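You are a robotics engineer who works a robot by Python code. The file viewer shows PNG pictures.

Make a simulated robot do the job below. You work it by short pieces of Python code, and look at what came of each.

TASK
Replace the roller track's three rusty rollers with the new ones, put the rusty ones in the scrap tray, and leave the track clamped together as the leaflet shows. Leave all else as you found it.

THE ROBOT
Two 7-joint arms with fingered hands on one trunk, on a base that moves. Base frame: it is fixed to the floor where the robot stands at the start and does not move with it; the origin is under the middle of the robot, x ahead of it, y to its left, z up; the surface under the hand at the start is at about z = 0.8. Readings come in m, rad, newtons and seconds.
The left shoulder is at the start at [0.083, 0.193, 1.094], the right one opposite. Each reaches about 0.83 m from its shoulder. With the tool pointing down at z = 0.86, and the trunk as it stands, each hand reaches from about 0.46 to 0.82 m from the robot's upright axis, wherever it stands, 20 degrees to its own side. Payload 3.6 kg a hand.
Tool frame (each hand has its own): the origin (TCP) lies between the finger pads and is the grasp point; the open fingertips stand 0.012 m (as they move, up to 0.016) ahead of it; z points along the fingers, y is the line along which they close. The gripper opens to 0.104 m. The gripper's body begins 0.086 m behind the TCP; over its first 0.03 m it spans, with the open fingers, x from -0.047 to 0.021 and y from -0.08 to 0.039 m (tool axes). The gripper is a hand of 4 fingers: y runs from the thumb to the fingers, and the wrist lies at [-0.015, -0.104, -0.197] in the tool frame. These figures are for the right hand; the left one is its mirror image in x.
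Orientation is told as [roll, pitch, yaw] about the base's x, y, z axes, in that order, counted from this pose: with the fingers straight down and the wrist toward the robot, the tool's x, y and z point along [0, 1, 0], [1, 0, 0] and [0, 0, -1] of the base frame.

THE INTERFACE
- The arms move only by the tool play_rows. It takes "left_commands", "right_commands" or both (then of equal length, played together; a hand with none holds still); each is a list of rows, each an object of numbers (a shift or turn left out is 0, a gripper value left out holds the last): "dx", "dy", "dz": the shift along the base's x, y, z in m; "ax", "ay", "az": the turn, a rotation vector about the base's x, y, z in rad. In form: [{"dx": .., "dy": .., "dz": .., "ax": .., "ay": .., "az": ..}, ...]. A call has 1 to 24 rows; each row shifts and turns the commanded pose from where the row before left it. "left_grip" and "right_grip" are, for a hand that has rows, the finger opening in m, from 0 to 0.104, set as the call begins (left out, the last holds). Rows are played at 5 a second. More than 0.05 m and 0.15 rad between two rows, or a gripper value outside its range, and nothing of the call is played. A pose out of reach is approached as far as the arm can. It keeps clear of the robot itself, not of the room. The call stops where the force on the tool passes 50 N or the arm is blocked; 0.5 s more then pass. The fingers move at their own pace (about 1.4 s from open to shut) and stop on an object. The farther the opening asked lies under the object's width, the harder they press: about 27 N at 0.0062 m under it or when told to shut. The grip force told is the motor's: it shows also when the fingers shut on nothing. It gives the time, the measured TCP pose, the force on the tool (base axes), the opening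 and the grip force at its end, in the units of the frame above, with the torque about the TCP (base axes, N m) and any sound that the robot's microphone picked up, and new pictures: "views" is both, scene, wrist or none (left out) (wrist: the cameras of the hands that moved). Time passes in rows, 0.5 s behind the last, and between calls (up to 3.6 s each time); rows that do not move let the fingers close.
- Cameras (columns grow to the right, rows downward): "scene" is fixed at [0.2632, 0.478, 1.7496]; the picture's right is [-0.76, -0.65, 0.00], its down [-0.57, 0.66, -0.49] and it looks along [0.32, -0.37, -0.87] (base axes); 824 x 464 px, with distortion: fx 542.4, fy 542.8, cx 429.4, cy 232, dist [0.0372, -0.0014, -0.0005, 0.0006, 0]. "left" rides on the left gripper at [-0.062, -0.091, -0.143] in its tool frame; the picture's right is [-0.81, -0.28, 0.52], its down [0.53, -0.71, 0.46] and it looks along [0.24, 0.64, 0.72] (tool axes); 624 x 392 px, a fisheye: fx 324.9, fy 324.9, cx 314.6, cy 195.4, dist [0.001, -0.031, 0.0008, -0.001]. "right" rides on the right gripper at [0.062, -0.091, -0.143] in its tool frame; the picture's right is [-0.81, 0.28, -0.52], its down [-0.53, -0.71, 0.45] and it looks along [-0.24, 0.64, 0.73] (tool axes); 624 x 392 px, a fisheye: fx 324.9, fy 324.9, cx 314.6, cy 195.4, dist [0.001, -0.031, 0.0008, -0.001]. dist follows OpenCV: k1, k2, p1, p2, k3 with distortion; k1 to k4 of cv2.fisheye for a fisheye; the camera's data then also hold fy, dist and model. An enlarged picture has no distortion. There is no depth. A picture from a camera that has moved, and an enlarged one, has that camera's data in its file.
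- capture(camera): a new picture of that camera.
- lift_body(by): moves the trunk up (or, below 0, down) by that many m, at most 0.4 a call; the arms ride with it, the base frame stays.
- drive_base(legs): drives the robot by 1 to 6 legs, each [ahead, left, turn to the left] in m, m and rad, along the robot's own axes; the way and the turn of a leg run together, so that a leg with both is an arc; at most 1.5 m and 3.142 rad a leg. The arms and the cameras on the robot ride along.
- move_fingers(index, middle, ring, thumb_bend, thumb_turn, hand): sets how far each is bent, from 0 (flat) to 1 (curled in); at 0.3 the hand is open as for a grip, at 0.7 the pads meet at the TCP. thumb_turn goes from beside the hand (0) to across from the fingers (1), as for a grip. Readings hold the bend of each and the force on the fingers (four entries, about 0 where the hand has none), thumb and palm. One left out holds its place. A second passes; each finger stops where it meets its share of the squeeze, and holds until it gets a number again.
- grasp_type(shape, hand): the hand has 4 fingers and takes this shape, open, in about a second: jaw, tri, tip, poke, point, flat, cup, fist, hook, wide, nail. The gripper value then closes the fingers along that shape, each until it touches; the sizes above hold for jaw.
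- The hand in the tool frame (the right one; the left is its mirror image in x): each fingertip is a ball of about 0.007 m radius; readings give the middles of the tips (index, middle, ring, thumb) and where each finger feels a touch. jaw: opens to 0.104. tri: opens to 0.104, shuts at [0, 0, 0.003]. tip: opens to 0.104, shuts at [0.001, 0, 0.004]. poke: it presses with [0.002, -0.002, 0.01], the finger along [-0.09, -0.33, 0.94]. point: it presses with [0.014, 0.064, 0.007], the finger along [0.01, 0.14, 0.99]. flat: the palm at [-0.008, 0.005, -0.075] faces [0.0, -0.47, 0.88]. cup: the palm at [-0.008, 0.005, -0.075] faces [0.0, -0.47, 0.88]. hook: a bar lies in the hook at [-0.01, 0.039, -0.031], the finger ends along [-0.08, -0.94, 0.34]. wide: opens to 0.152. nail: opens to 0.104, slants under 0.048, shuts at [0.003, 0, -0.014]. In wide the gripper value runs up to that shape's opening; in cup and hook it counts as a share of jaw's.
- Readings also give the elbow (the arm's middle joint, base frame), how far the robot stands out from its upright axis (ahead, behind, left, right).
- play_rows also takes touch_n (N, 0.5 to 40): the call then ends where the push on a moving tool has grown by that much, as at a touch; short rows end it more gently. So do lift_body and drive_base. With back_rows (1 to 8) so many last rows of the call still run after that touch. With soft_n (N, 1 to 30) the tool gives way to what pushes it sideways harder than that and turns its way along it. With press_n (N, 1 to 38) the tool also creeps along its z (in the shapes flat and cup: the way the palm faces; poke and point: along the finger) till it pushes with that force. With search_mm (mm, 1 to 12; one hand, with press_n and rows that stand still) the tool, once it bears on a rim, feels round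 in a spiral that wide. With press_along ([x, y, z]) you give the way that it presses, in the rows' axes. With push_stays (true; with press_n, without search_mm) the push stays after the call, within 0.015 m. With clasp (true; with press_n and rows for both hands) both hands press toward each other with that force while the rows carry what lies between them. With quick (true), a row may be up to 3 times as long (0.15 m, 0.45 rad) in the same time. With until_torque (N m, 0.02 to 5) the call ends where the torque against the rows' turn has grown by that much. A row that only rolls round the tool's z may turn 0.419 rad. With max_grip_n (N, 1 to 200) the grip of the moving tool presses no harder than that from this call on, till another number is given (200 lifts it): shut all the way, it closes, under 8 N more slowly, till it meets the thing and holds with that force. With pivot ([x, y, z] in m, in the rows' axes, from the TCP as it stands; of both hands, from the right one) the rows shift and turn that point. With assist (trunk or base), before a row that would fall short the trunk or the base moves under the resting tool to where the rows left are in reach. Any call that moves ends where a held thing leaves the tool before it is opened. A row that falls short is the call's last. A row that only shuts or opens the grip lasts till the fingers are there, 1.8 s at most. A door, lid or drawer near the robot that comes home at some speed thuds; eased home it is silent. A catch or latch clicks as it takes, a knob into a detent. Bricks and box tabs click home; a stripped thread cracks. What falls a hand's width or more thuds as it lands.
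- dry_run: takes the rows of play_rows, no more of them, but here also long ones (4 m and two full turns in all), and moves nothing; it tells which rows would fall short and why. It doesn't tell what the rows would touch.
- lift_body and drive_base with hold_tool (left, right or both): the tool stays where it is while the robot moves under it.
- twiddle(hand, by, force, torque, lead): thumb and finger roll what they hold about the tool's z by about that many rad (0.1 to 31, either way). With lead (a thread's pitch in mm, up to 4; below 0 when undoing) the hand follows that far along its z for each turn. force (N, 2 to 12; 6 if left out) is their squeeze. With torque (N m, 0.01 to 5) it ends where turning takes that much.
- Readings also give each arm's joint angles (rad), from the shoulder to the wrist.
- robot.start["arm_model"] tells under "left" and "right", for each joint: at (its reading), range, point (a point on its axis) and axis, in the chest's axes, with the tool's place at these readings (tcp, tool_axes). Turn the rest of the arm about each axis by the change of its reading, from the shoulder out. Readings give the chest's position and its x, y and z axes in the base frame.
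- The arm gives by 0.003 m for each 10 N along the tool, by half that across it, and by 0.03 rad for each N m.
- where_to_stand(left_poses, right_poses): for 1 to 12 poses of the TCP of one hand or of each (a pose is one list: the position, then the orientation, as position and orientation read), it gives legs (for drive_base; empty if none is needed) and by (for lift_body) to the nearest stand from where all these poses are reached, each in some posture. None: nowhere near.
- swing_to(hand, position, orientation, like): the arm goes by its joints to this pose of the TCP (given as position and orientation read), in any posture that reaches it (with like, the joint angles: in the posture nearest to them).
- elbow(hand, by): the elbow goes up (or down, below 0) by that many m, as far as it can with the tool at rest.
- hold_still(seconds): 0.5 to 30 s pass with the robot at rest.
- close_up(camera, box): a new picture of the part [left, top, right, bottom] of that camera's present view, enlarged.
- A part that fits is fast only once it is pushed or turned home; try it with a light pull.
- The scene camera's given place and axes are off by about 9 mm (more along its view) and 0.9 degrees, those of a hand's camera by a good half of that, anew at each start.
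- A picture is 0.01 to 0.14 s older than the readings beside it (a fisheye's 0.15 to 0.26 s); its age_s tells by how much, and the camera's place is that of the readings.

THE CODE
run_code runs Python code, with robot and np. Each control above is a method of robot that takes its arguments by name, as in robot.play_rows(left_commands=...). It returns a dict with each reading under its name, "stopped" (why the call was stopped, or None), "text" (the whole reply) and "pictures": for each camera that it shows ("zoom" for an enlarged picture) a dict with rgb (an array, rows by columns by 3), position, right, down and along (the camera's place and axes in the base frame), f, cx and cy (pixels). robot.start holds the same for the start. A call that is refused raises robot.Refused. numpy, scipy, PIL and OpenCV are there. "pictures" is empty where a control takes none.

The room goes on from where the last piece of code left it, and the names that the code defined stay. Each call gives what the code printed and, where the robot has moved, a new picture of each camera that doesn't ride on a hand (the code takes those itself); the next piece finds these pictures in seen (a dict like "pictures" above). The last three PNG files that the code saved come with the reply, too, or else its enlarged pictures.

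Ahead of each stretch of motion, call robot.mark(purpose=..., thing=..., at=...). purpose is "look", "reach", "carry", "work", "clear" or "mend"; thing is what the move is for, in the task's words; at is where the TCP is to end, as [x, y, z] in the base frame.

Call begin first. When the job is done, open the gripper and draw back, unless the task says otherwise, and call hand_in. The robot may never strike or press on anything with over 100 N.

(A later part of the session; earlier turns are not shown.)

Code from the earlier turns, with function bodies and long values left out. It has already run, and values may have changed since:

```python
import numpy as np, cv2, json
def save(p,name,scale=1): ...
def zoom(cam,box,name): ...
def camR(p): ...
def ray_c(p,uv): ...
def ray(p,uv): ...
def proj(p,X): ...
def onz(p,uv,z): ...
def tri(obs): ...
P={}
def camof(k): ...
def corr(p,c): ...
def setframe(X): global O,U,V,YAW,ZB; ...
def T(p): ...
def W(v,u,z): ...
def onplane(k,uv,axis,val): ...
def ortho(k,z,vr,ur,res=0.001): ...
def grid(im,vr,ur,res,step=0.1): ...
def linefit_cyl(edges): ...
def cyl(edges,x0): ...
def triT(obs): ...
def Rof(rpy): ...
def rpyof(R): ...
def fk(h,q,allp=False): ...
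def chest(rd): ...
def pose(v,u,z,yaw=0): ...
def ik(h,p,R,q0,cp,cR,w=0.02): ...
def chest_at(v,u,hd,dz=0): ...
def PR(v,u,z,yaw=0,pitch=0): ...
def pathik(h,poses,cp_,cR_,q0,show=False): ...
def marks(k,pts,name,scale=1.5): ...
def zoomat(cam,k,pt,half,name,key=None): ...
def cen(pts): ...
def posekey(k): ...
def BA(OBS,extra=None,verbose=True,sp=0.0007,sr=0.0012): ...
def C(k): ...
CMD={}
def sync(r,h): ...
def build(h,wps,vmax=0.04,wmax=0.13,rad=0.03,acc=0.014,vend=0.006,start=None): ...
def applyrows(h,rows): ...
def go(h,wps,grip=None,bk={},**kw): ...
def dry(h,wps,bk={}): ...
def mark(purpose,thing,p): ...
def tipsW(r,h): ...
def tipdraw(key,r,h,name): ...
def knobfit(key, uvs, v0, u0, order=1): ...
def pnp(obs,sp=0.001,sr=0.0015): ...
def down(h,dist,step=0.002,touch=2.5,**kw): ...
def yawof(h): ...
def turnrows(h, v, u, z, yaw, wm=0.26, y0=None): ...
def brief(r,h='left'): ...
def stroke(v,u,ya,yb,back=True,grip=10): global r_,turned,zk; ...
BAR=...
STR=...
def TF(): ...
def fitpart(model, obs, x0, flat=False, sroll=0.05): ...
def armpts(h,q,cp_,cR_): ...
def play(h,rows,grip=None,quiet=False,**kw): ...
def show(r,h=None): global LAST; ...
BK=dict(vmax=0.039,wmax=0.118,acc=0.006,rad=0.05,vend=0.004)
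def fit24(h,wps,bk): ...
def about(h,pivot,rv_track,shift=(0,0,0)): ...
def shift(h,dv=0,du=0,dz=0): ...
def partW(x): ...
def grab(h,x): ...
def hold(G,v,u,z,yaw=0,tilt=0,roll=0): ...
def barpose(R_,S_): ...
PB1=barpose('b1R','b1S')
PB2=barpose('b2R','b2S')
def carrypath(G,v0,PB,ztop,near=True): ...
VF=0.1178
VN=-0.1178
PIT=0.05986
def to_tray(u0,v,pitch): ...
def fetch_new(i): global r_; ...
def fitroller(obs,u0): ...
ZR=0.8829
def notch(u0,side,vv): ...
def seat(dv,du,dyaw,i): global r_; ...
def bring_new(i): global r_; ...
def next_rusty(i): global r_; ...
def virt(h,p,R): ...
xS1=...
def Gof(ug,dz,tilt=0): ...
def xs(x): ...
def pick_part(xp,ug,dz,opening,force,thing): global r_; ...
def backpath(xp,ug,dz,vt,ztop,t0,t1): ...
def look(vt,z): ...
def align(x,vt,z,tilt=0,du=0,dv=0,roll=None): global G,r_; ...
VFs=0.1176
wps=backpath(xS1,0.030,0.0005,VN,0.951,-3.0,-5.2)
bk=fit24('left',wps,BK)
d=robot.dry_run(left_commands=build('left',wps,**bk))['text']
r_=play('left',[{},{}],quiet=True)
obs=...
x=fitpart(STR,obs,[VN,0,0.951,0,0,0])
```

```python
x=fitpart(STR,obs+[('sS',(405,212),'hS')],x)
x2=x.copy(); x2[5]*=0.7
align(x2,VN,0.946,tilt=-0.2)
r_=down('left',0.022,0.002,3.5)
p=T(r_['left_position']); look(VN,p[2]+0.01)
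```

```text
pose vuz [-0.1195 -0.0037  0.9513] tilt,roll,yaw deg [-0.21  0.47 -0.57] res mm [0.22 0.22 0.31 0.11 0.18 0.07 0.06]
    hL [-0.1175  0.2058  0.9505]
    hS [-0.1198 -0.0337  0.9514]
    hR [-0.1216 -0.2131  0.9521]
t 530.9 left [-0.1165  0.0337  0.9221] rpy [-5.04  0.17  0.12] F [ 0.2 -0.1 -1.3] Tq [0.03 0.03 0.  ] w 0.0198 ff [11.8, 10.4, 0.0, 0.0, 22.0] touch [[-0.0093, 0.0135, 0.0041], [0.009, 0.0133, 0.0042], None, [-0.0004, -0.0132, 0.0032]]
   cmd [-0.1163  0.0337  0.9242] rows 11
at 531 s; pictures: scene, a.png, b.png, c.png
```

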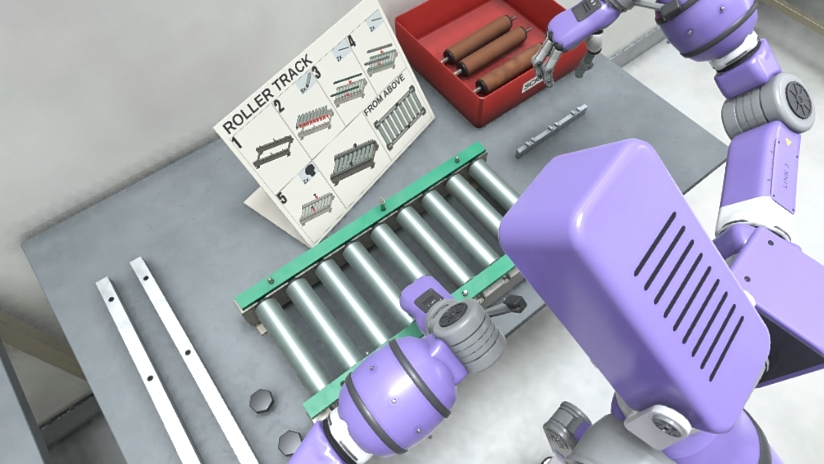

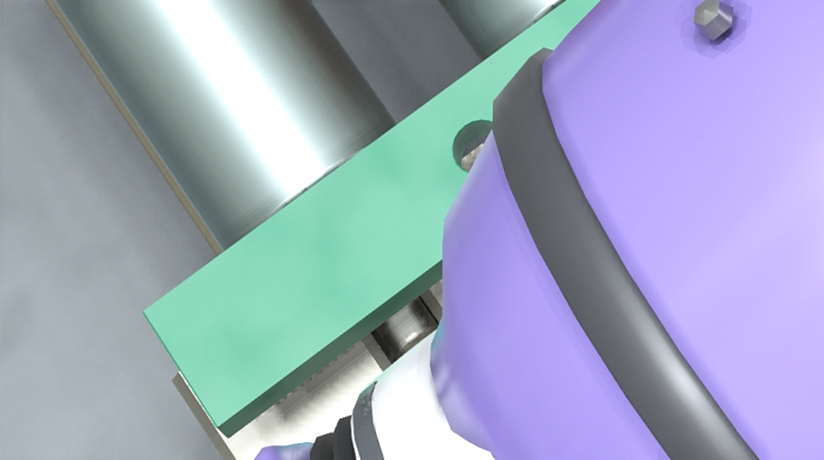

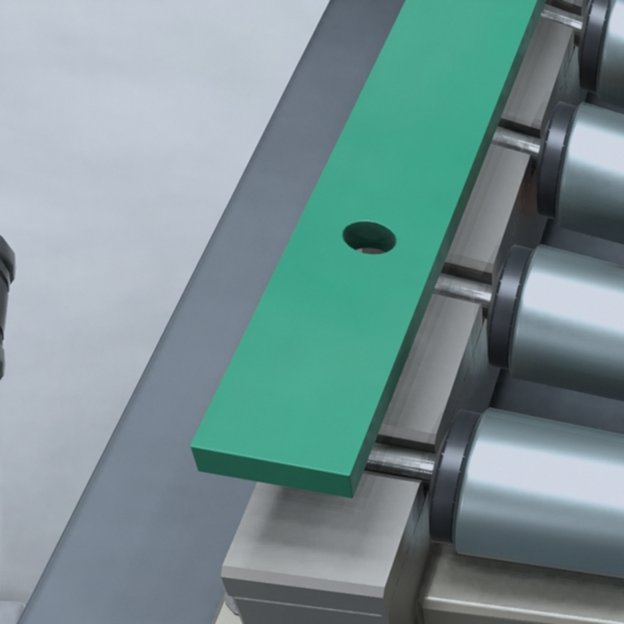

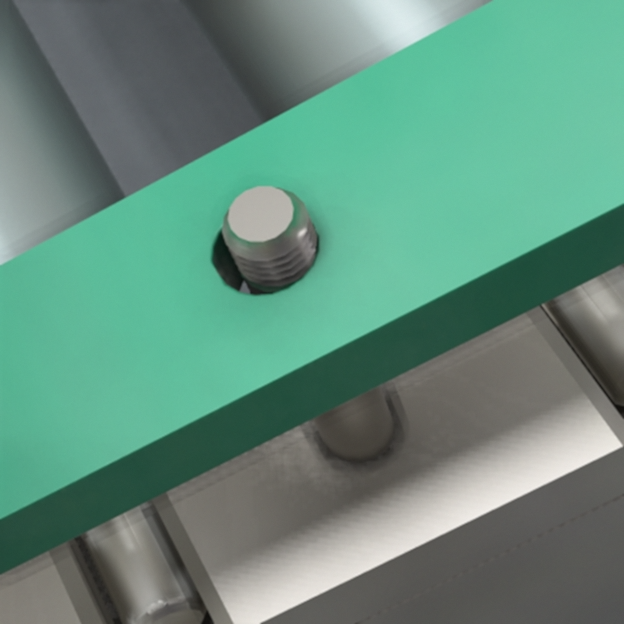

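```python
pnp([('rR',(423,482),notch(-4*PIT,-1,-0.1029)),('rR',(435,435),notch(-4*PIT,1,-0.1029))],sp=0.001)
pnp([('lS',(260,214),W(VN,-0.030,0.931))],sp=0.001)
x=fitpart(STR,[('sL',(143,313),'Lp'),('sL',(217,428),'Lm'),('rR',(369.5,237.5),'hR'),('rR',(191,446),'Rm'),('rR',(350,475),'Rp'),('lS',(265,246),'hS')],[VN,0,0.925,0,0,0])
ty,yw=np.degrees(x[3]),np.degrees(x[5]); assert abs(yw)<1.5 and abs(ty)<3
r_=go('left',[about('left',(VN,-0.03,0.92),(-ty*0.5,0,-yw*0.8),(0,-0.0008,-0.003))],bk=dict(vmax=0.004,wmax=0.015,acc=0.002,vend=0.002),quiet=True)
r_=down('left',T(CMD['left'][0])[2]-0.905,0.002,3.5)
look(VN,0.92)
```

```text
pnp [ 0.0005 -0.0002  0.0002 -0.0001  0.0006  0.0004] max res mm 0.3579844868070153
pnp [ 0.0009 -0.001  -0.0003  0.0003  0.0004 -0.0001] max res mm 0.0466944280748012
pose vuz [-0.1179  0.001   0.9262] tilt,roll,yaw deg [-0.21  1.07 -0.51] res mm [0.24 0.25 0.07 0.13 0.13 0.17]
    hL [-0.116   0.2105  0.9254]
    hS [-0.1182 -0.029   0.9263]
    hR [-0.1198 -0.2084  0.9269]
t 534.0 left [-0.1158  0.0313  0.9039] rpy [-5.1   0.11  0.69] F [-0.1  0.5 -2. ] Tq [ 0.08 -0.    0.  ] w 0.02 ff [10.6, 11.6, 0.1, 0.0, 22.1] touch [[-0.0095, 0.0135, 0.0038], [0.0063, 0.0135, 0.0028], None, [0.0, -0.0134, 0.0031]]
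   cmd [-0.1168  0.0329  0.905 ] rows 9
at 534 s; pictures: scene, a.png, b.png, c.png
```

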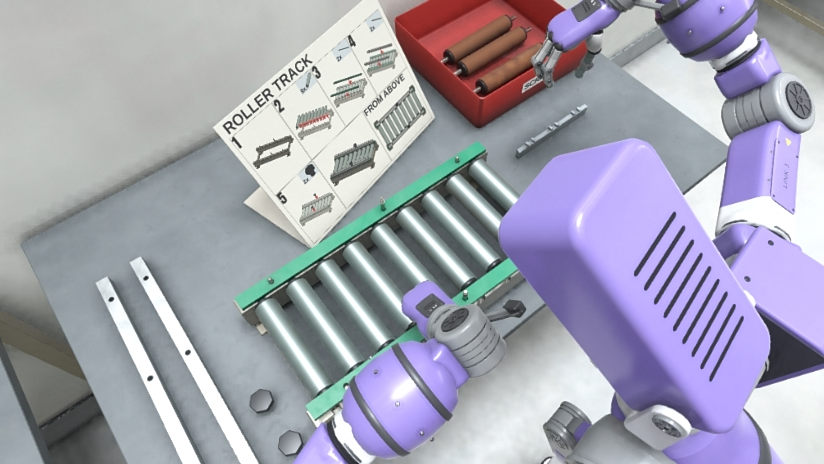

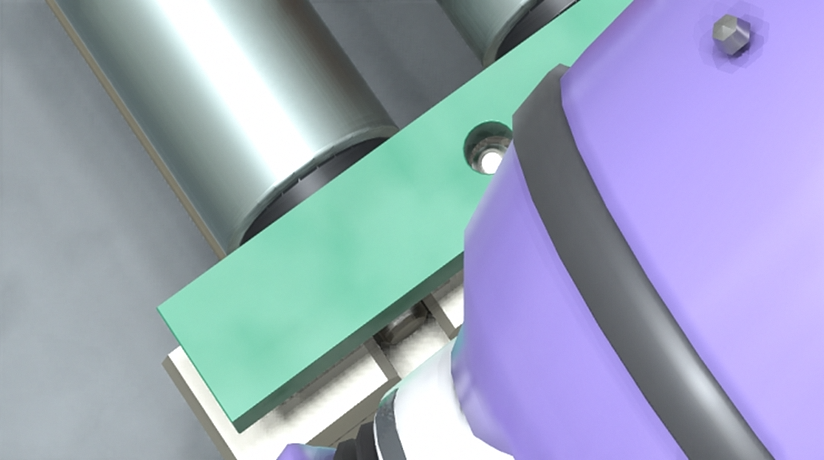

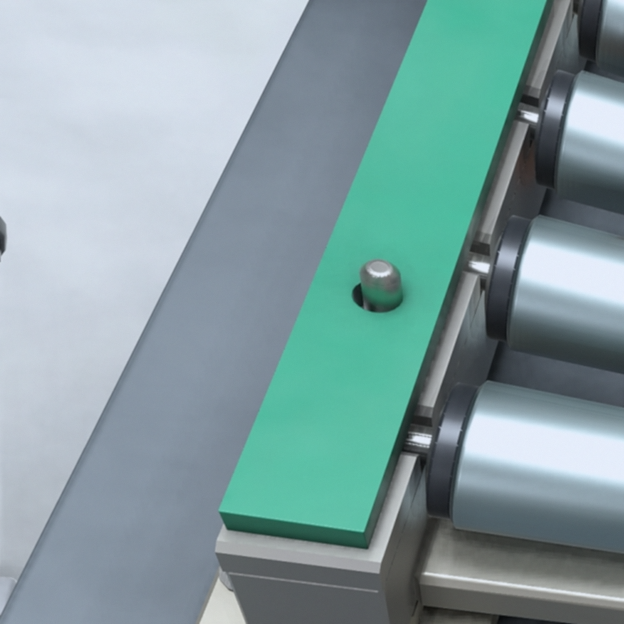

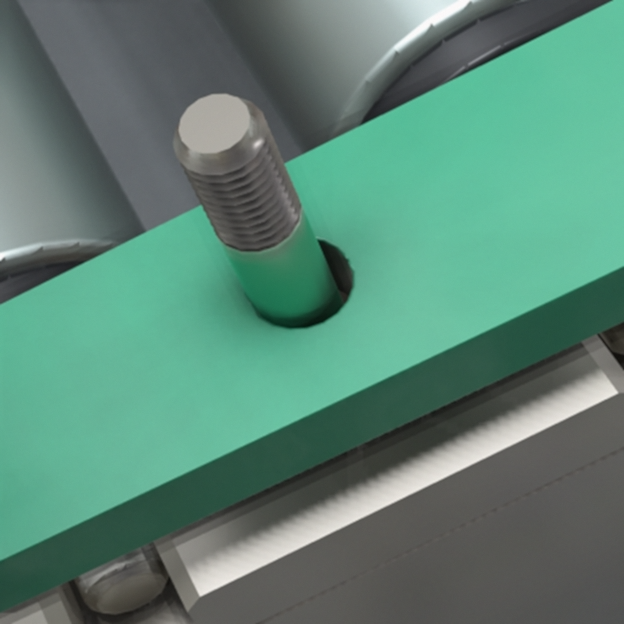

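```python
r_=play('left',[shift('left',du=0.0001,dz=-0.002)]*7,touch_n=5)
mark('clear','near green strip',CMD['left'][0]+[0,0,0.06])
r_=play('left',[{}],grip=0.033)
zoomat('scene','S6',W(VN,0.228,0.895),28,'a.png','sL')
zoomat('right',None,W(VN,-0.225,0.895),44,'b.png','rR')
zoomat('scene','S6',W(0.128,0.425,0.826),34,'c.png','s33');
```

```text
t 536.2 left [-0.1167  0.0314  0.892 ] rpy [-5.04  0.    0.58] F [ 0.7 -0.5 -1.2] Tq [ 0.02 -0.02  0.01] w 0.0194 ff [11.6, 11.0, 0.0, 0.0, 20.7] touch [[-0.0088, 0.0138, 0.0039], [0.008, 0.0146, 0.0045], None, [0.0001, -0.0131, 0.0027]]
   STOP: stopped in row 7 (left hand): the force on the tool changed by as much as was asked; the commanded pose now li
   cmd [-0.1168  0.0335  0.8921] rows 7
t 537.7 left [-0.1177  0.0314  0.8945] rpy [-5.16  0.    0.46] F [-1.2 -2.2  1.4] Tq [-0.02 -0.09 -0.06] w 0.0363 ff [1.7, 5.3, 0.0, 0.0, 0.0] touch [[-0.0123, 0.0277, 0.0123], [0.0129, 0.0253, 0.0086], None, None]
   cmd [-0.1168  0.0335  0.8921] rows 1
at 538 s; pictures: scene, a.png, b.png, c.png
```

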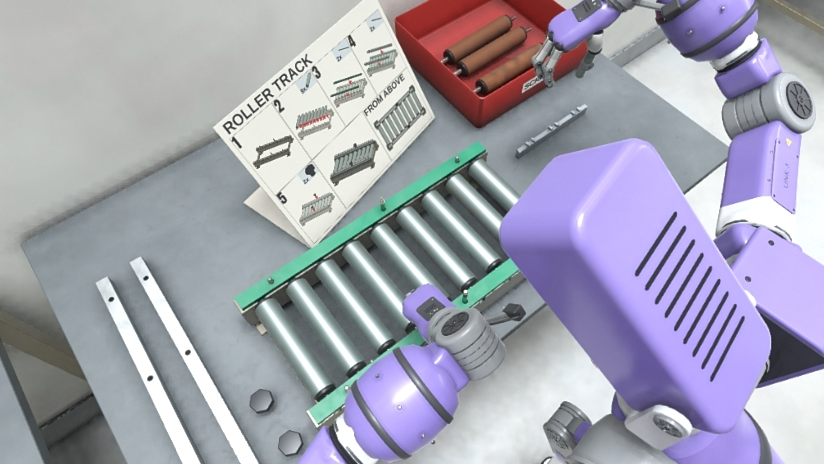

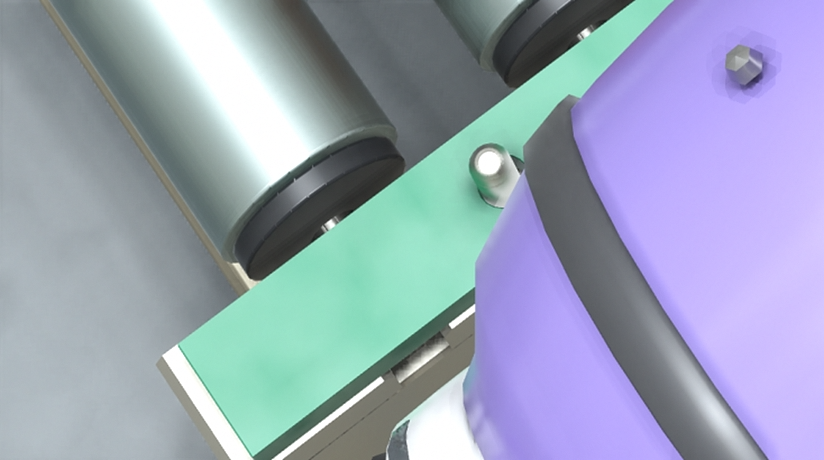

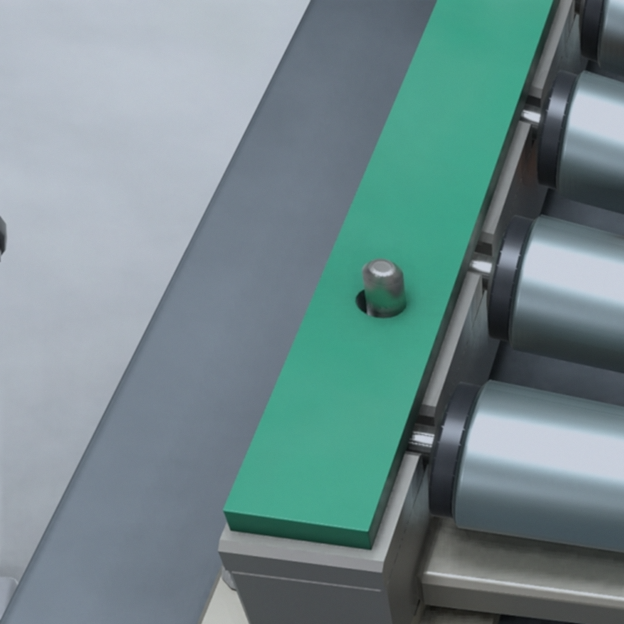

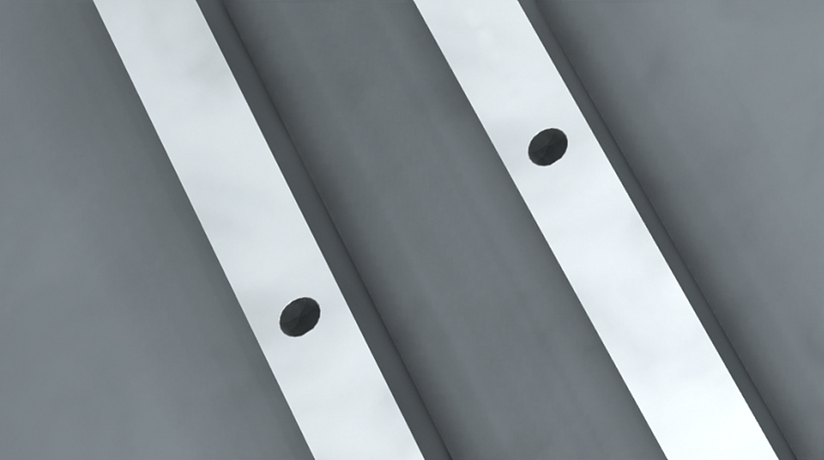

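```python
def xof(PB): return np.array([PB[0],PB[1],PB[2],0,0,np.radians(PB[3])])
def bring_bar(PB,ug,vt,name):
    global r_
    xp=xof(PB)
    pick_part(xp,ug,-0.0075,0.036,23,name)
    assert r_['left_gripper_width']>0.011 and all(t is not None for t in [r_['left_touch'][i] for i in(0,1,3)])
    mark('carry',name,W(vt,0,0.909))
    v,u,z,yw=xs(xp); near=vt<0; g0=Gof(ug,-0.0075)
    wps=[hold(g0,v,u,0.93,yw),hold(g0,0.04,0.36,0.985,53),hold(g0,-0.03 if near else 0.05,0.2,0.997,20 if near else 14),hold(g0,vt,0,1.0,0),hold(g0,vt,0,0.965,0)]
    bk=fit24('left',wps,BK)
    d=robot.dry_run(left_commands=build('left',wps,**bk))['text']; assert 'every row' in d,d
    r_=go('left',wps,bk=bk); r_=play('left',[{},{}],quiet=True)
    look(vt,0.962)
bring_bar(PB2,-0.002,VF,'far clamp bar')
```

```text
t 542.1 left [0.0999 0.3882 0.817 ] rpy [-0.06 -0.11 89.15] F [0.3 0.2 0.5] Tq [-0.02 -0.   -0.02] w 0.0358 ff [0.0, 0.0, 0.0, 0.0, 0.0] touch None
   cmd [0.1002 0.3884 0.8174] rows 20
t 544.0 left [0.1003 0.3882 0.8172] rpy [-0.06 -0.11 89.04] F [-0.1  0.8  0.1] Tq [ 0.05 -0.02 -0.05] w 0.0163 ff [11.9, 9.5, 0.0, 0.1, 20.1] touch [[-0.0083, 0.0105, 0.0043], [0.0093, 0.0108, 0.0025], None, [0.0, -0.0111, 0.0014]]
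   cmd [0.1002 0.3884 0.8174] rows 3
t 549.2 left [ 0.1172 -0.0036  0.9567] rpy [-0.11  0.29 -0.11] F [ 0.1 -0.3 -3.6] Tq [ 0.01 -0.01 -0.02] w 0.0153 ff [10.6, 9.4, 0.0, 0.0, 19.9] touch [[-0.008, 0.0107, 0.0043], [0.009, 0.0111, 0.0031], None, [0.0, -0.0107, 0.0027]]
   cmd [ 0.1178 -0.002   0.9575] rows 24
at 550 s; pictures: scene, a.png, b.png, c.png
```

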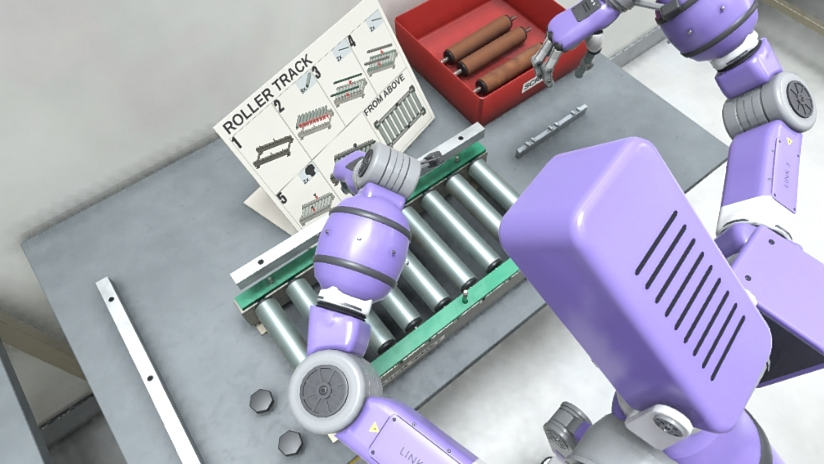

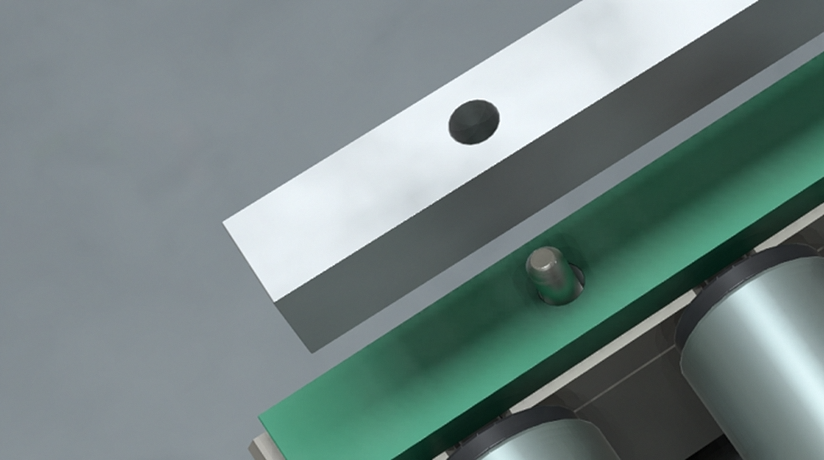

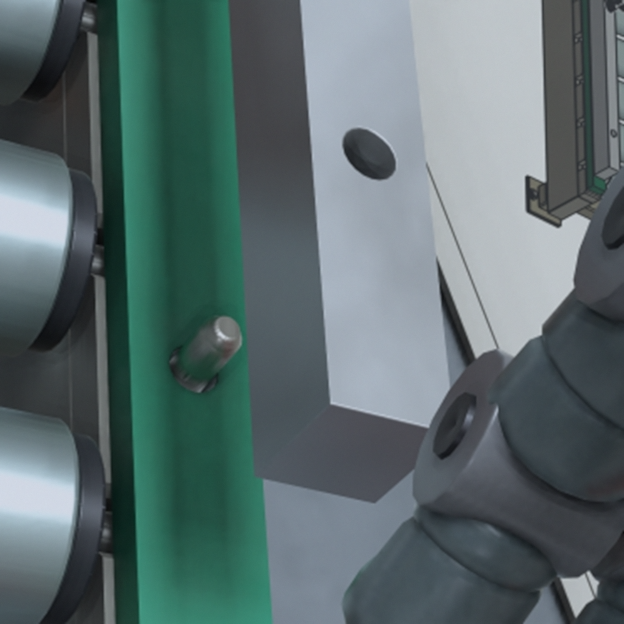

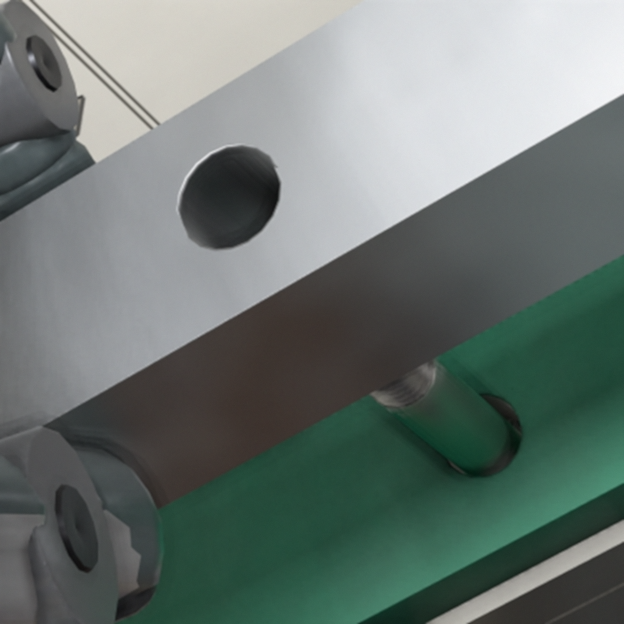

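```python
pnp([('rR',(227,329),W(VF,-0.2095,0.9061))],sp=0.001)
pnp([('lS',(478,440),W(VFs,-0.030,0.8926))],sp=0.001)
x=fitpart(BAR,[('sL',(474,122),'hL'),('sL',(222,223),'Lp'),('sL',(274,301),'Lm'),('sL',(312,353),'Lmb'),('rR',(369.5,153.5),'hR'),('rR',(331,404),'Rm'),('rR',(255,476),'Rmb'),('rR',(376,503),'Rpb'),('lS',(229,197),'hS')],[VF,0,0.963,0,0,0])
assert abs(x[0]-VF)<0.006 and abs(x[1])<0.006 and np.abs(np.degrees(x[3:])).max()<3
x2=x.copy(); x2[5]*=0.8
align(x2,VFs,0.959,roll=0)
r_=down('left',0.024,0.002,4)
look(VF,0.945)
```

```text
pnp [ 0.0007  0.0004  0.0001 -0.0004  0.0006  0.    ] max res mm 0.02184250851609837
pnp [ 0.0015  0.0001 -0.0004 -0.0001  0.0008 -0.0002] max res mm 0.043905920921238906
pose vuz [ 0.1166 -0.0025  0.9649] tilt,roll,yaw deg [ 0.09  0.71 -0.64] res mm [0.07 0.23 0.2  0.06 0.2  0.13 0.06 0.09 0.12]
    hL [0.1189 0.207  0.9652]
    hS [ 0.1162 -0.0325  0.9649]
    hR [ 0.1142 -0.212   0.9646]
t 553.4 left [ 0.1181 -0.0005  0.9277] rpy [ 0.06 -0.4   0.4 ] F [-0.1 -0.2 -5.3] Tq [-0.02 -0.01  0.02] w 0.0151 ff [11.5, 9.3, 0.0, 0.0, 20.8] touch [[-0.0091, 0.011, 0.0036], [0.0099, 0.0108, 0.0033], None, [-0.0002, -0.0111, 0.0038]]
   cmd [0.1189 0.0005 0.9276] rows 12
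at 553 s; pictures: scene, a.png, b.png, c.png
```

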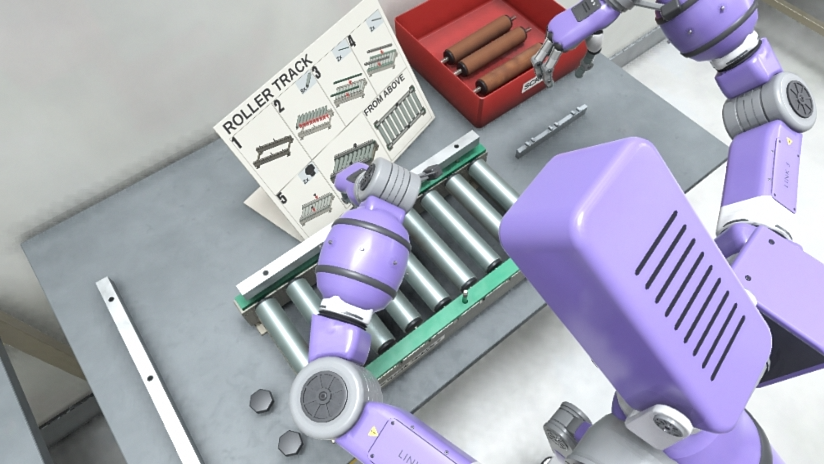

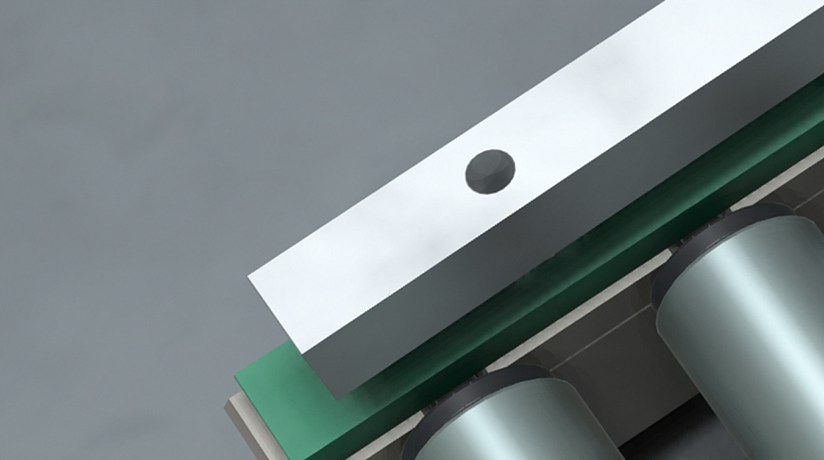

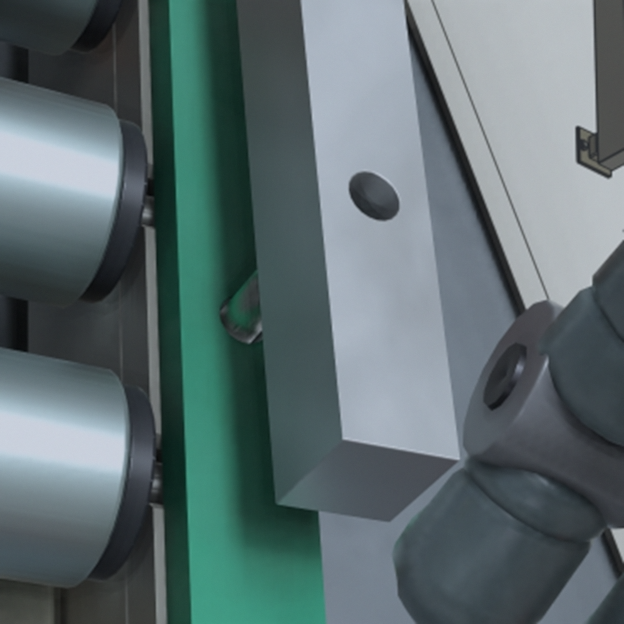

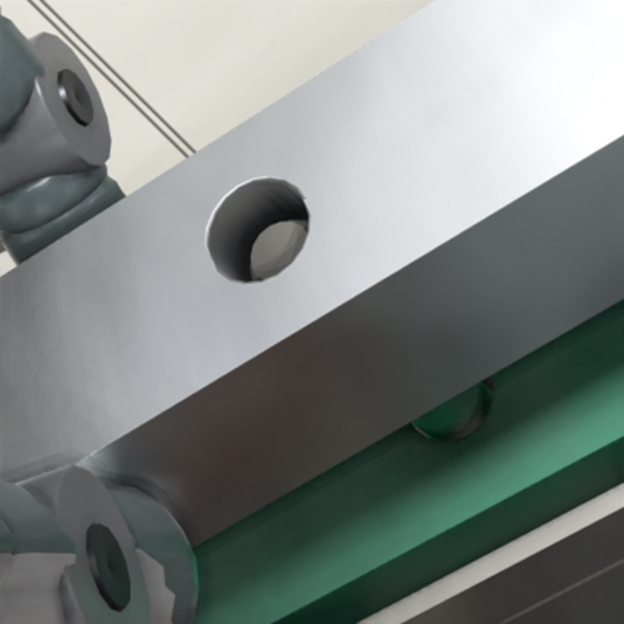

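```python
x=fitpart(BAR,[('sL',(490,171.5),'hL'),('sL',(247,276),'Lp'),('sL',(302,354),'Lm'),('sL',(338,401),'Lmb'),('rR',(374,196),'hR'),('rR',(344,441),'Rm'),('rR',(459,459),'Rp'),('rR',(277,503),'Rmb'),('rR',(389,521),'Rpb'),('lS',(258,229),'hS')],[VF,0,0.935,0,0,0])
ty,yw=np.degrees(x[3]),np.degrees(x[5]); assert abs(yw)<1.5 and abs(ty)<2
if abs(yw)>0.25 or abs(ty)>0.6:
    r_=go('left',[about('left',(VFs,-0.03,0.92),(-ty*0.7,0,-yw*0.8),(0,0,-0.002))],bk=dict(vmax=0.004,wmax=0.015,acc=0.002,vend=0.002),quiet=True)
r_=down('left',T(CMD['left'][0])[2]-0.904,0.002,6)
zoomat('scene','S6',W(VF,0.228,0.905),28,'a.png','sL')
zoomat('scene','S6',W(VF,-0.228,0.905),28,'b.png','sR');
```

```text
pose vuz [0.117  0.0001 0.9374] tilt,roll,yaw deg [0.36 0.32 1.31] res mm [0.3  0.07 0.14 0.13 0.34 0.27 0.31 0.11 0.08 0.98]
    hL [0.1122 0.2096 0.9388]
    hS [ 0.1177 -0.0299  0.9373]
    hR [ 0.1218 -0.2093  0.9361]
t 557.3 left [ 0.12   -0.001   0.9094] rpy [-0.17 -0.52 -0.4 ] F [-0.3 -0.7 -1.8] Tq [ 0.03 -0.01  0.  ] w 0.0152 ff [11.2, 10.2, 0.0, 0.0, 21.9] touch [[-0.0091, 0.011, 0.0043], [0.0102, 0.0112, 0.0025], None, [-0.0005, -0.0106, 0.0024]]
   STOP: stopped in row 11 (left hand): the force on the tool changed by as much as was asked; the commanded pose now l
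   cmd [0.1195 0.0005 0.9094] rows 11
at 557 s; pictures: scene, a.png, b.png
```

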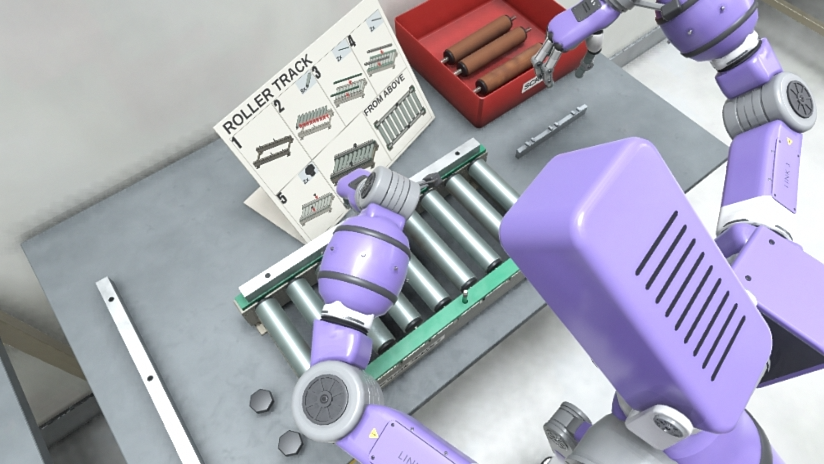

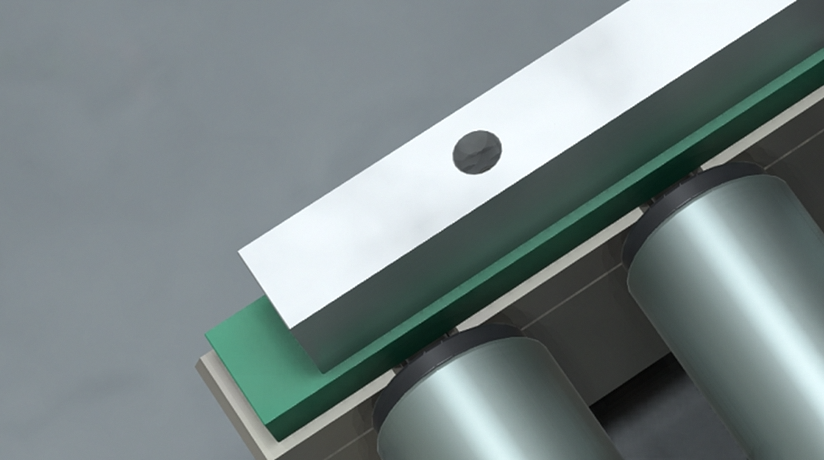

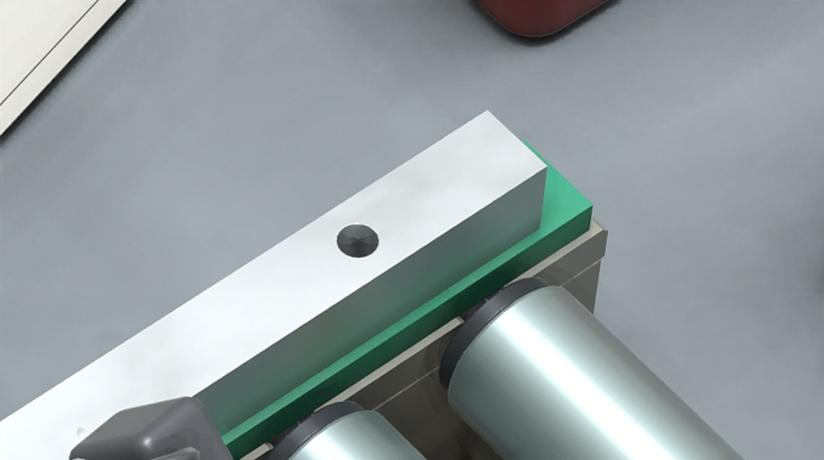

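```python
print(onplane('sL',(477,152),'z',ZB),onplane('sR',(357.5,240.5),'z',ZB),onplane('sL',(324,373),'z',0.8926),onplane('sL',(290,329),'z',ZB))
mark('clear','far clamp bar',CMD['left'][0]+[0,0,0.06])
r_=play('left',[{}],grip=0.036,quiet=True)
bring_bar(PB1,-0.003,VN,'near clamp bar')
```

```text
[0.1187 0.209  0.9164] [ 0.1183 -0.2103  0.9164] [0.1079 0.2586 0.8926] [0.1077 0.2587 0.9164]
t 563.5 left [0.0995 0.4564 0.8168] rpy [-0.06  0.06 88.24] F [-0.6 -0.9  1. ] Tq [0.03 0.01 0.  ] w 0.0346 ff [0.0, 0.0, 0.0, 0.1, 0.1] touch None
   cmd [0.0997 0.4581 0.8173] rows 20
t 565.1 left [0.0994 0.4568 0.8171] rpy [-0.06 -0.06 88.35] F [-0.2  0.8  0.1] Tq [ 0.04 -0.02  0.04] w 0.0138 ff [13.4, 10.0, 0.1, 0.0, 22.4] touch [[-0.0085, 0.0108, 0.0047], [0.0092, 0.011, 0.0036], None, [-0.0001, -0.011, 0.0027]]
   cmd [0.0997 0.4581 0.8173] rows 3
t 570.3 left [-0.1181 -0.0061  0.9557] rpy [-0.11 -0.06  0.23] F [-0.   0.6 -4.3] Tq [-0.    0.01 -0.03] w 0.0133 ff [12.3, 9.1, 0.0, 0.1, 21.3] touch [[-0.0094, 0.0114, 0.0051], [0.0089, 0.0103, 0.0033], None, [-0.0011, -0.0106, 0.0031]]
   cmd [-0.1178 -0.003   0.9575] rows 24
at 571 s; pictures: scene, a.png, b.png, c.png
```

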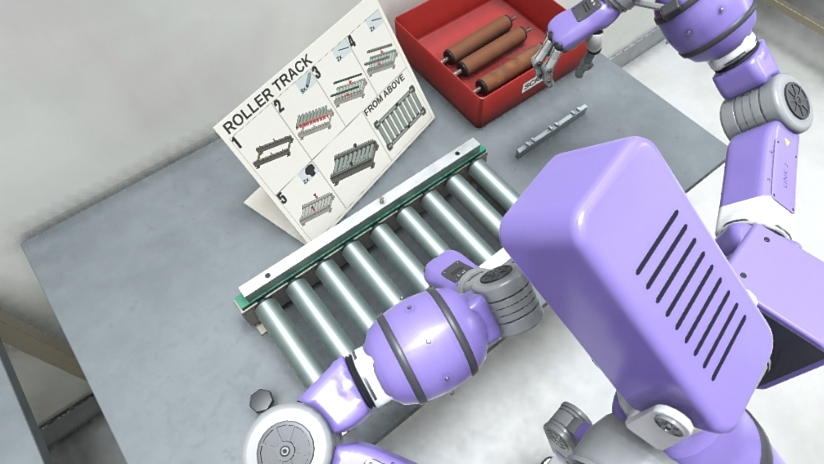

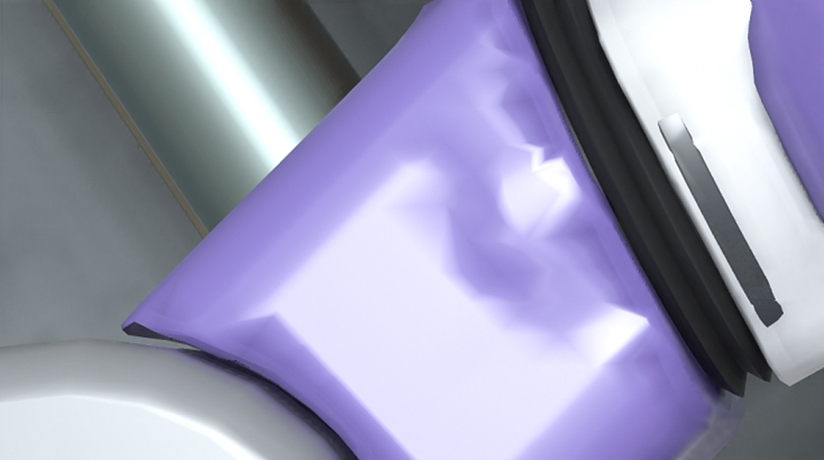

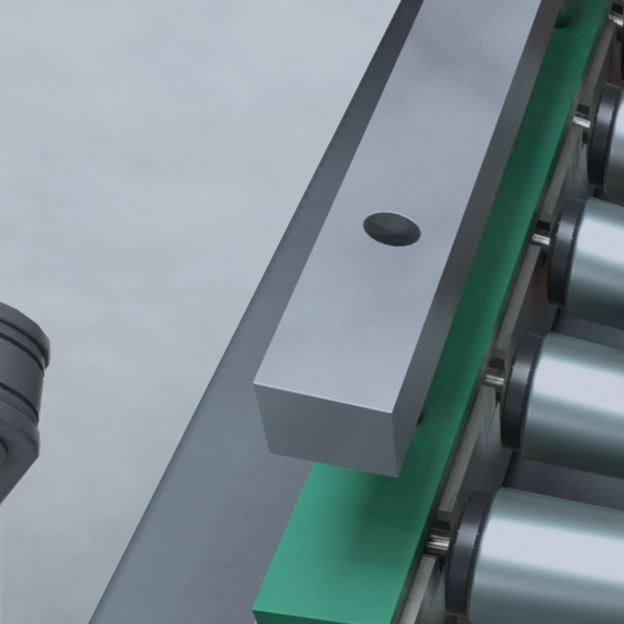

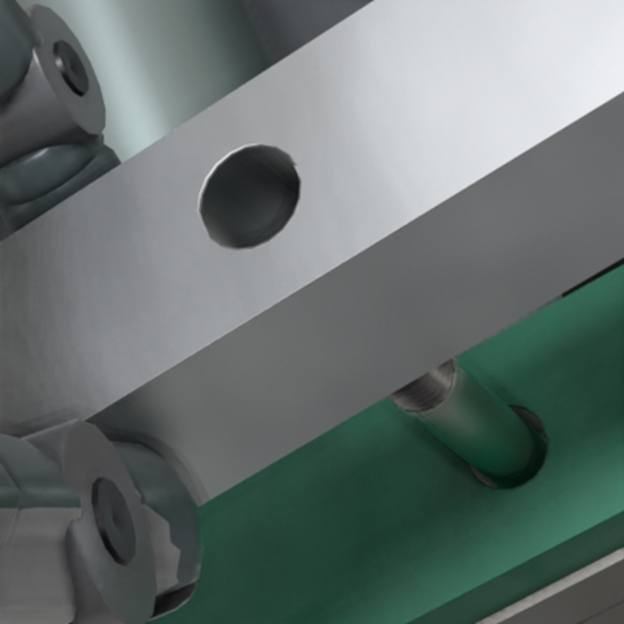

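```python
def look2(z):
    P['Lh']=robot.capture(camera='left')['pictures']['left']; P['Rh']=robot.capture(camera='right')['pictures']['right']
    zoomat('left','Lh',W(VN,0.222,z-0.03),36,'a.png','lL')
    zoomat('left','Lh',W(VN,-0.21,z-0.03),48,'b.png','lR')
    old=P['rR']['rgb'].astype(int); oldS=P['lS']['rgb'].astype(int)
    zoomat('right','Rh',W(VN,-0.225,z-0.025),44,'c.png','rR2')
look2(0.962)
```

```text
at 571 s; pictures: a.png, b.png, c.png
```

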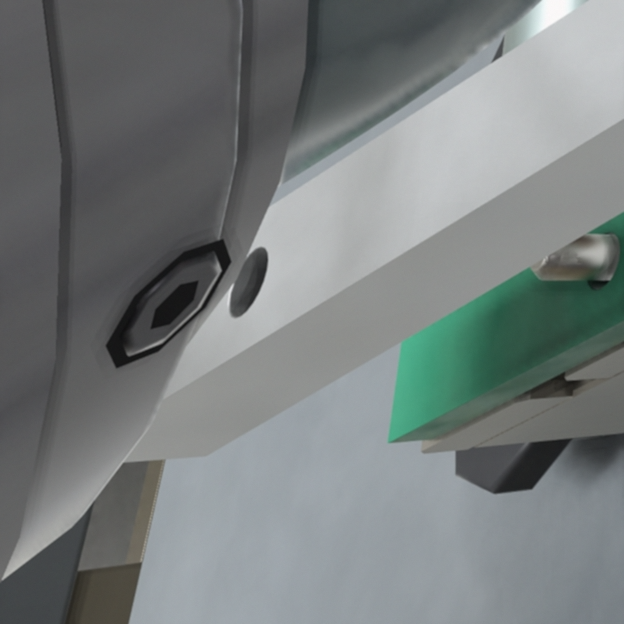

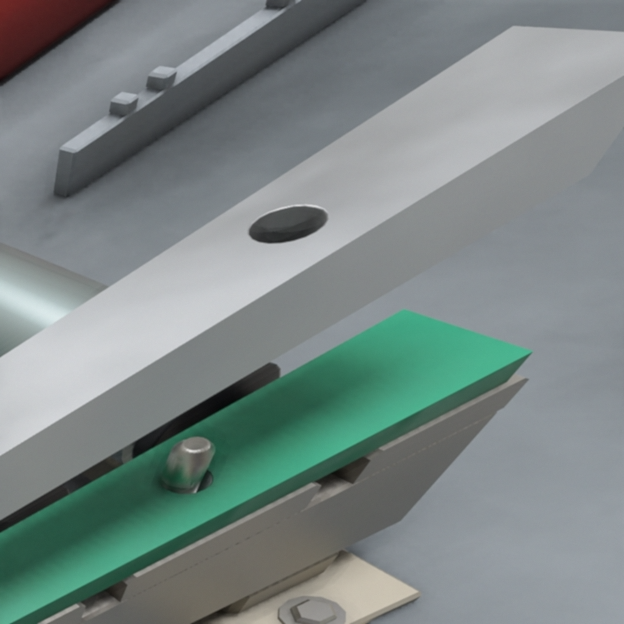

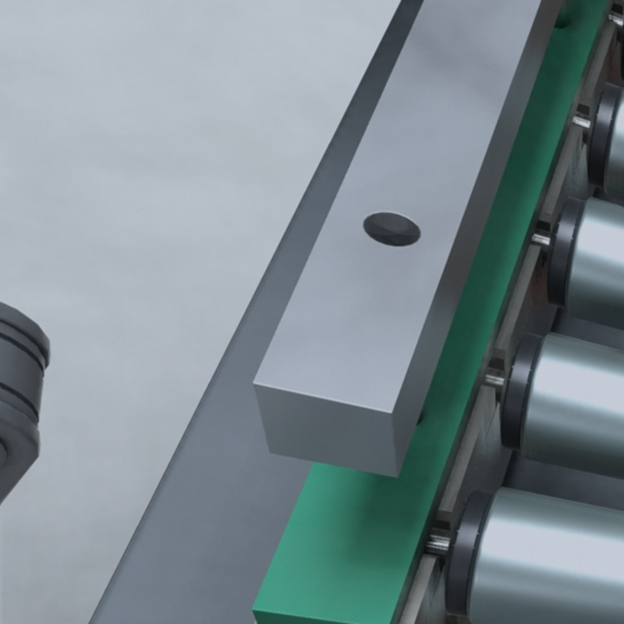

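```python
pnp([('lS',(505,452),W(VN,-0.030,0.8926)),('lR',(196,444),W(VN,-0.2095,0.9061)),('lL',(534,266),W(VN,0.2095,0.9061))],sp=0.0012)
obs=[('lL',(248.5,281.5),'hL'),('lL',(207,456),'Lmb'),('lR',(288,223),'hR'),('lR',(514,25),'Rp'),('rR2',(391.5,228.5),'hR'),('rR2',(253,383),'Rm'),('rR2',(392,413),'Rp'),('rR2',(270,454),'Rmb'),('rR2',(398,477),'Rpb'),('lS',(250,196),'hS')]
x=fitpart(BAR,obs,[VN,0,0.963,0,0,0])
assert abs(x[0]-VN)<0.006 and abs(x[1])<0.007 and np.abs(np.degrees(x[3:])).max()<3
x2=x.copy(); x2[5]*=0.7
align(x2,VN,0.959,roll=0)
r_=down('left',0.023,0.002,4)
P['Lh']=robot.capture(camera='left')['pictures']['left']; P['Rh']=robot.capture(camera='right')['pictures']['right']
zoomat('left','Lh',W(VN,0.222,0.925),36,'a.png','lL'); zoomat('right','Rh',W(VN,-0.225,0.92),44,'b.png','rR'); zoomat('left','Lh',W(VN,-0.028,0.925),50,'c.png','lS');
```

```text
pnp [-0.0006  0.      0.0014  0.0022  0.0019  0.0005] max res mm 0.7074036692181207
pose vuz [-0.1182 -0.003   0.9628] tilt,roll,yaw deg [-0.77  1.6   0.74] res mm [0.04 0.08 0.95 1.15 0.98 0.6  0.41 0.51 0.22 0.31]
    hL [-0.121   0.2065  0.96  ]
    hS [-0.1178 -0.033   0.9632]
    hR [-0.1154 -0.2125  0.9656]
t 574.6 left [-0.1169 -0.0003  0.9281] rpy [ 1.03 -1.49 -0.86] F [ 0.5 -1.6 -4.5] Tq [-0.01 -0.03  0.01] w 0.0134 ff [12.1, 10.3, 0.1, 0.0, 21.7] touch [[-0.0076, 0.0106, 0.0047], [0.0092, 0.0108, 0.0027], None, [-0.0004, -0.0115, 0.0028]]
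   cmd [-0.1172  0.0001  0.9307] rows 12
at 575 s; pictures: scene, a.png, b.png, c.png
```

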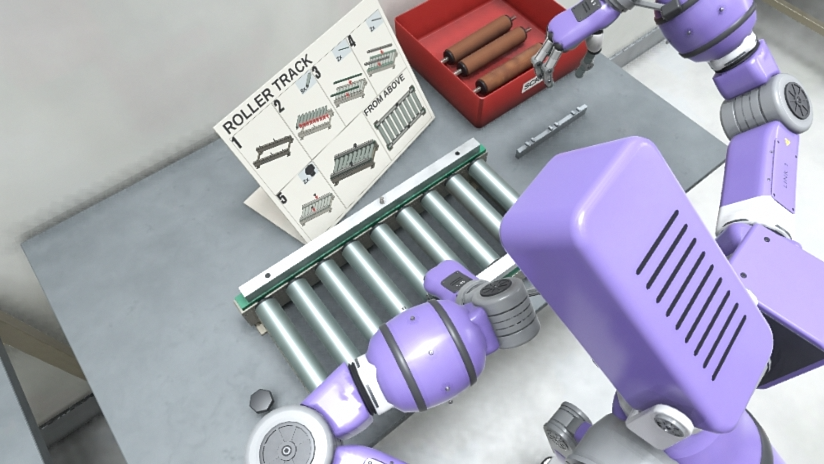

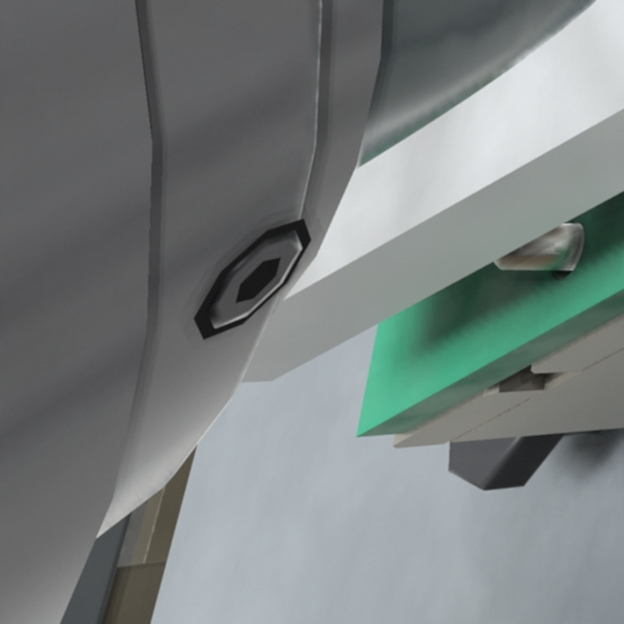

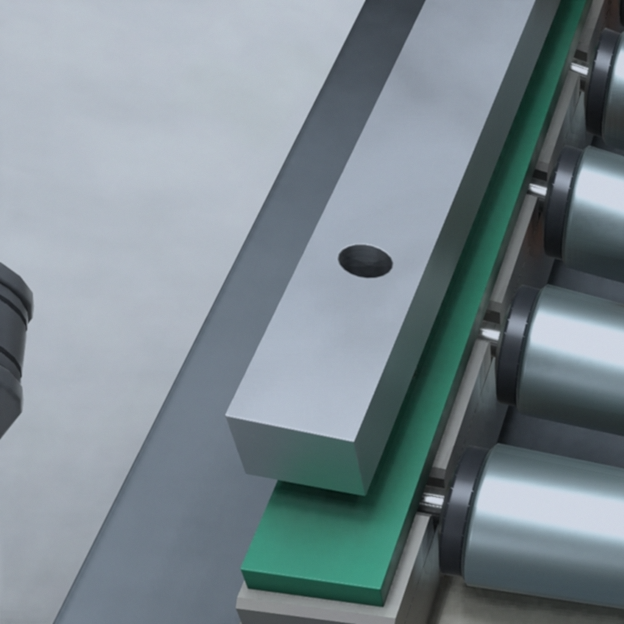

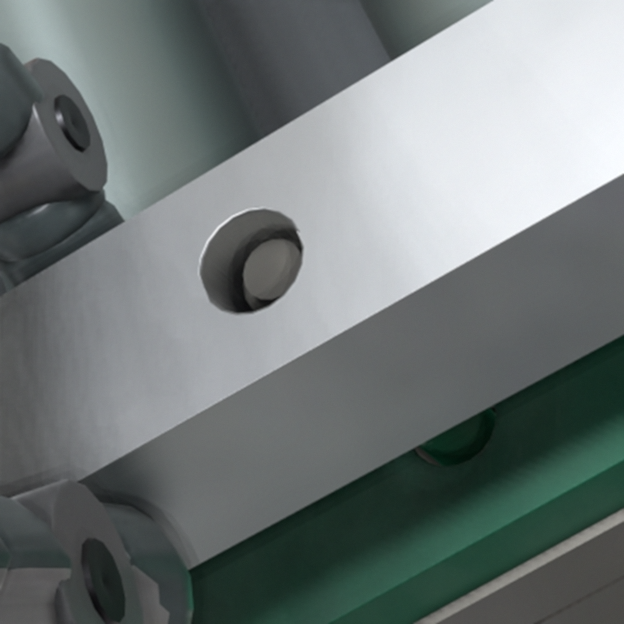

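```python
zoomat('left','Lh',W(VN,-0.21,0.915),40,'a.png','lR')
pnp([('rR',(417,512),notch(-4*PIT,-1,-0.1029)),('rR',(431,474),notch(-4*PIT,1,-0.1029))],sp=0.001)
pnp([('lS',(272,268),W(VN,-0.030,0.931)),('lL',(496,260),W(VN,0.2095,0.9061))],sp=0.001)
obs=[('lL',(271,380),'Lmb'),('rR',(365,260.5),'hR'),('rR',(226,417),'Rm'),('rR',(355,443),'Rp'),('rR',(246,474),'Rmb'),('rR',(366,495),'Rpb'),('lS',(251,261),'hS')]
x=fitpart(BAR,obs,[VN,0,0.935,0,0,0])
```

```text
pnp [ 0.0028 -0.0002  0.0012  0.0004  0.0026  0.0005] max res mm 1.0925780448559352
pnp [ 0.0017 -0.0003  0.0002 -0.0002  0.0009 -0.0013] max res mm 0.06332843410136735
pose vuz [-0.1159  0.0021  0.9347] tilt,roll,yaw deg [ 1.25 -1.32 -1.11] res mm [0.57 0.83 0.23 0.57 0.3  0.34 1.81]
    hL [-0.112   0.2115  0.9393]
    hS [-0.1165 -0.0279  0.9341]
    hR [-0.1199 -0.2073  0.9301]
at 575 s; pictures: a.png
```

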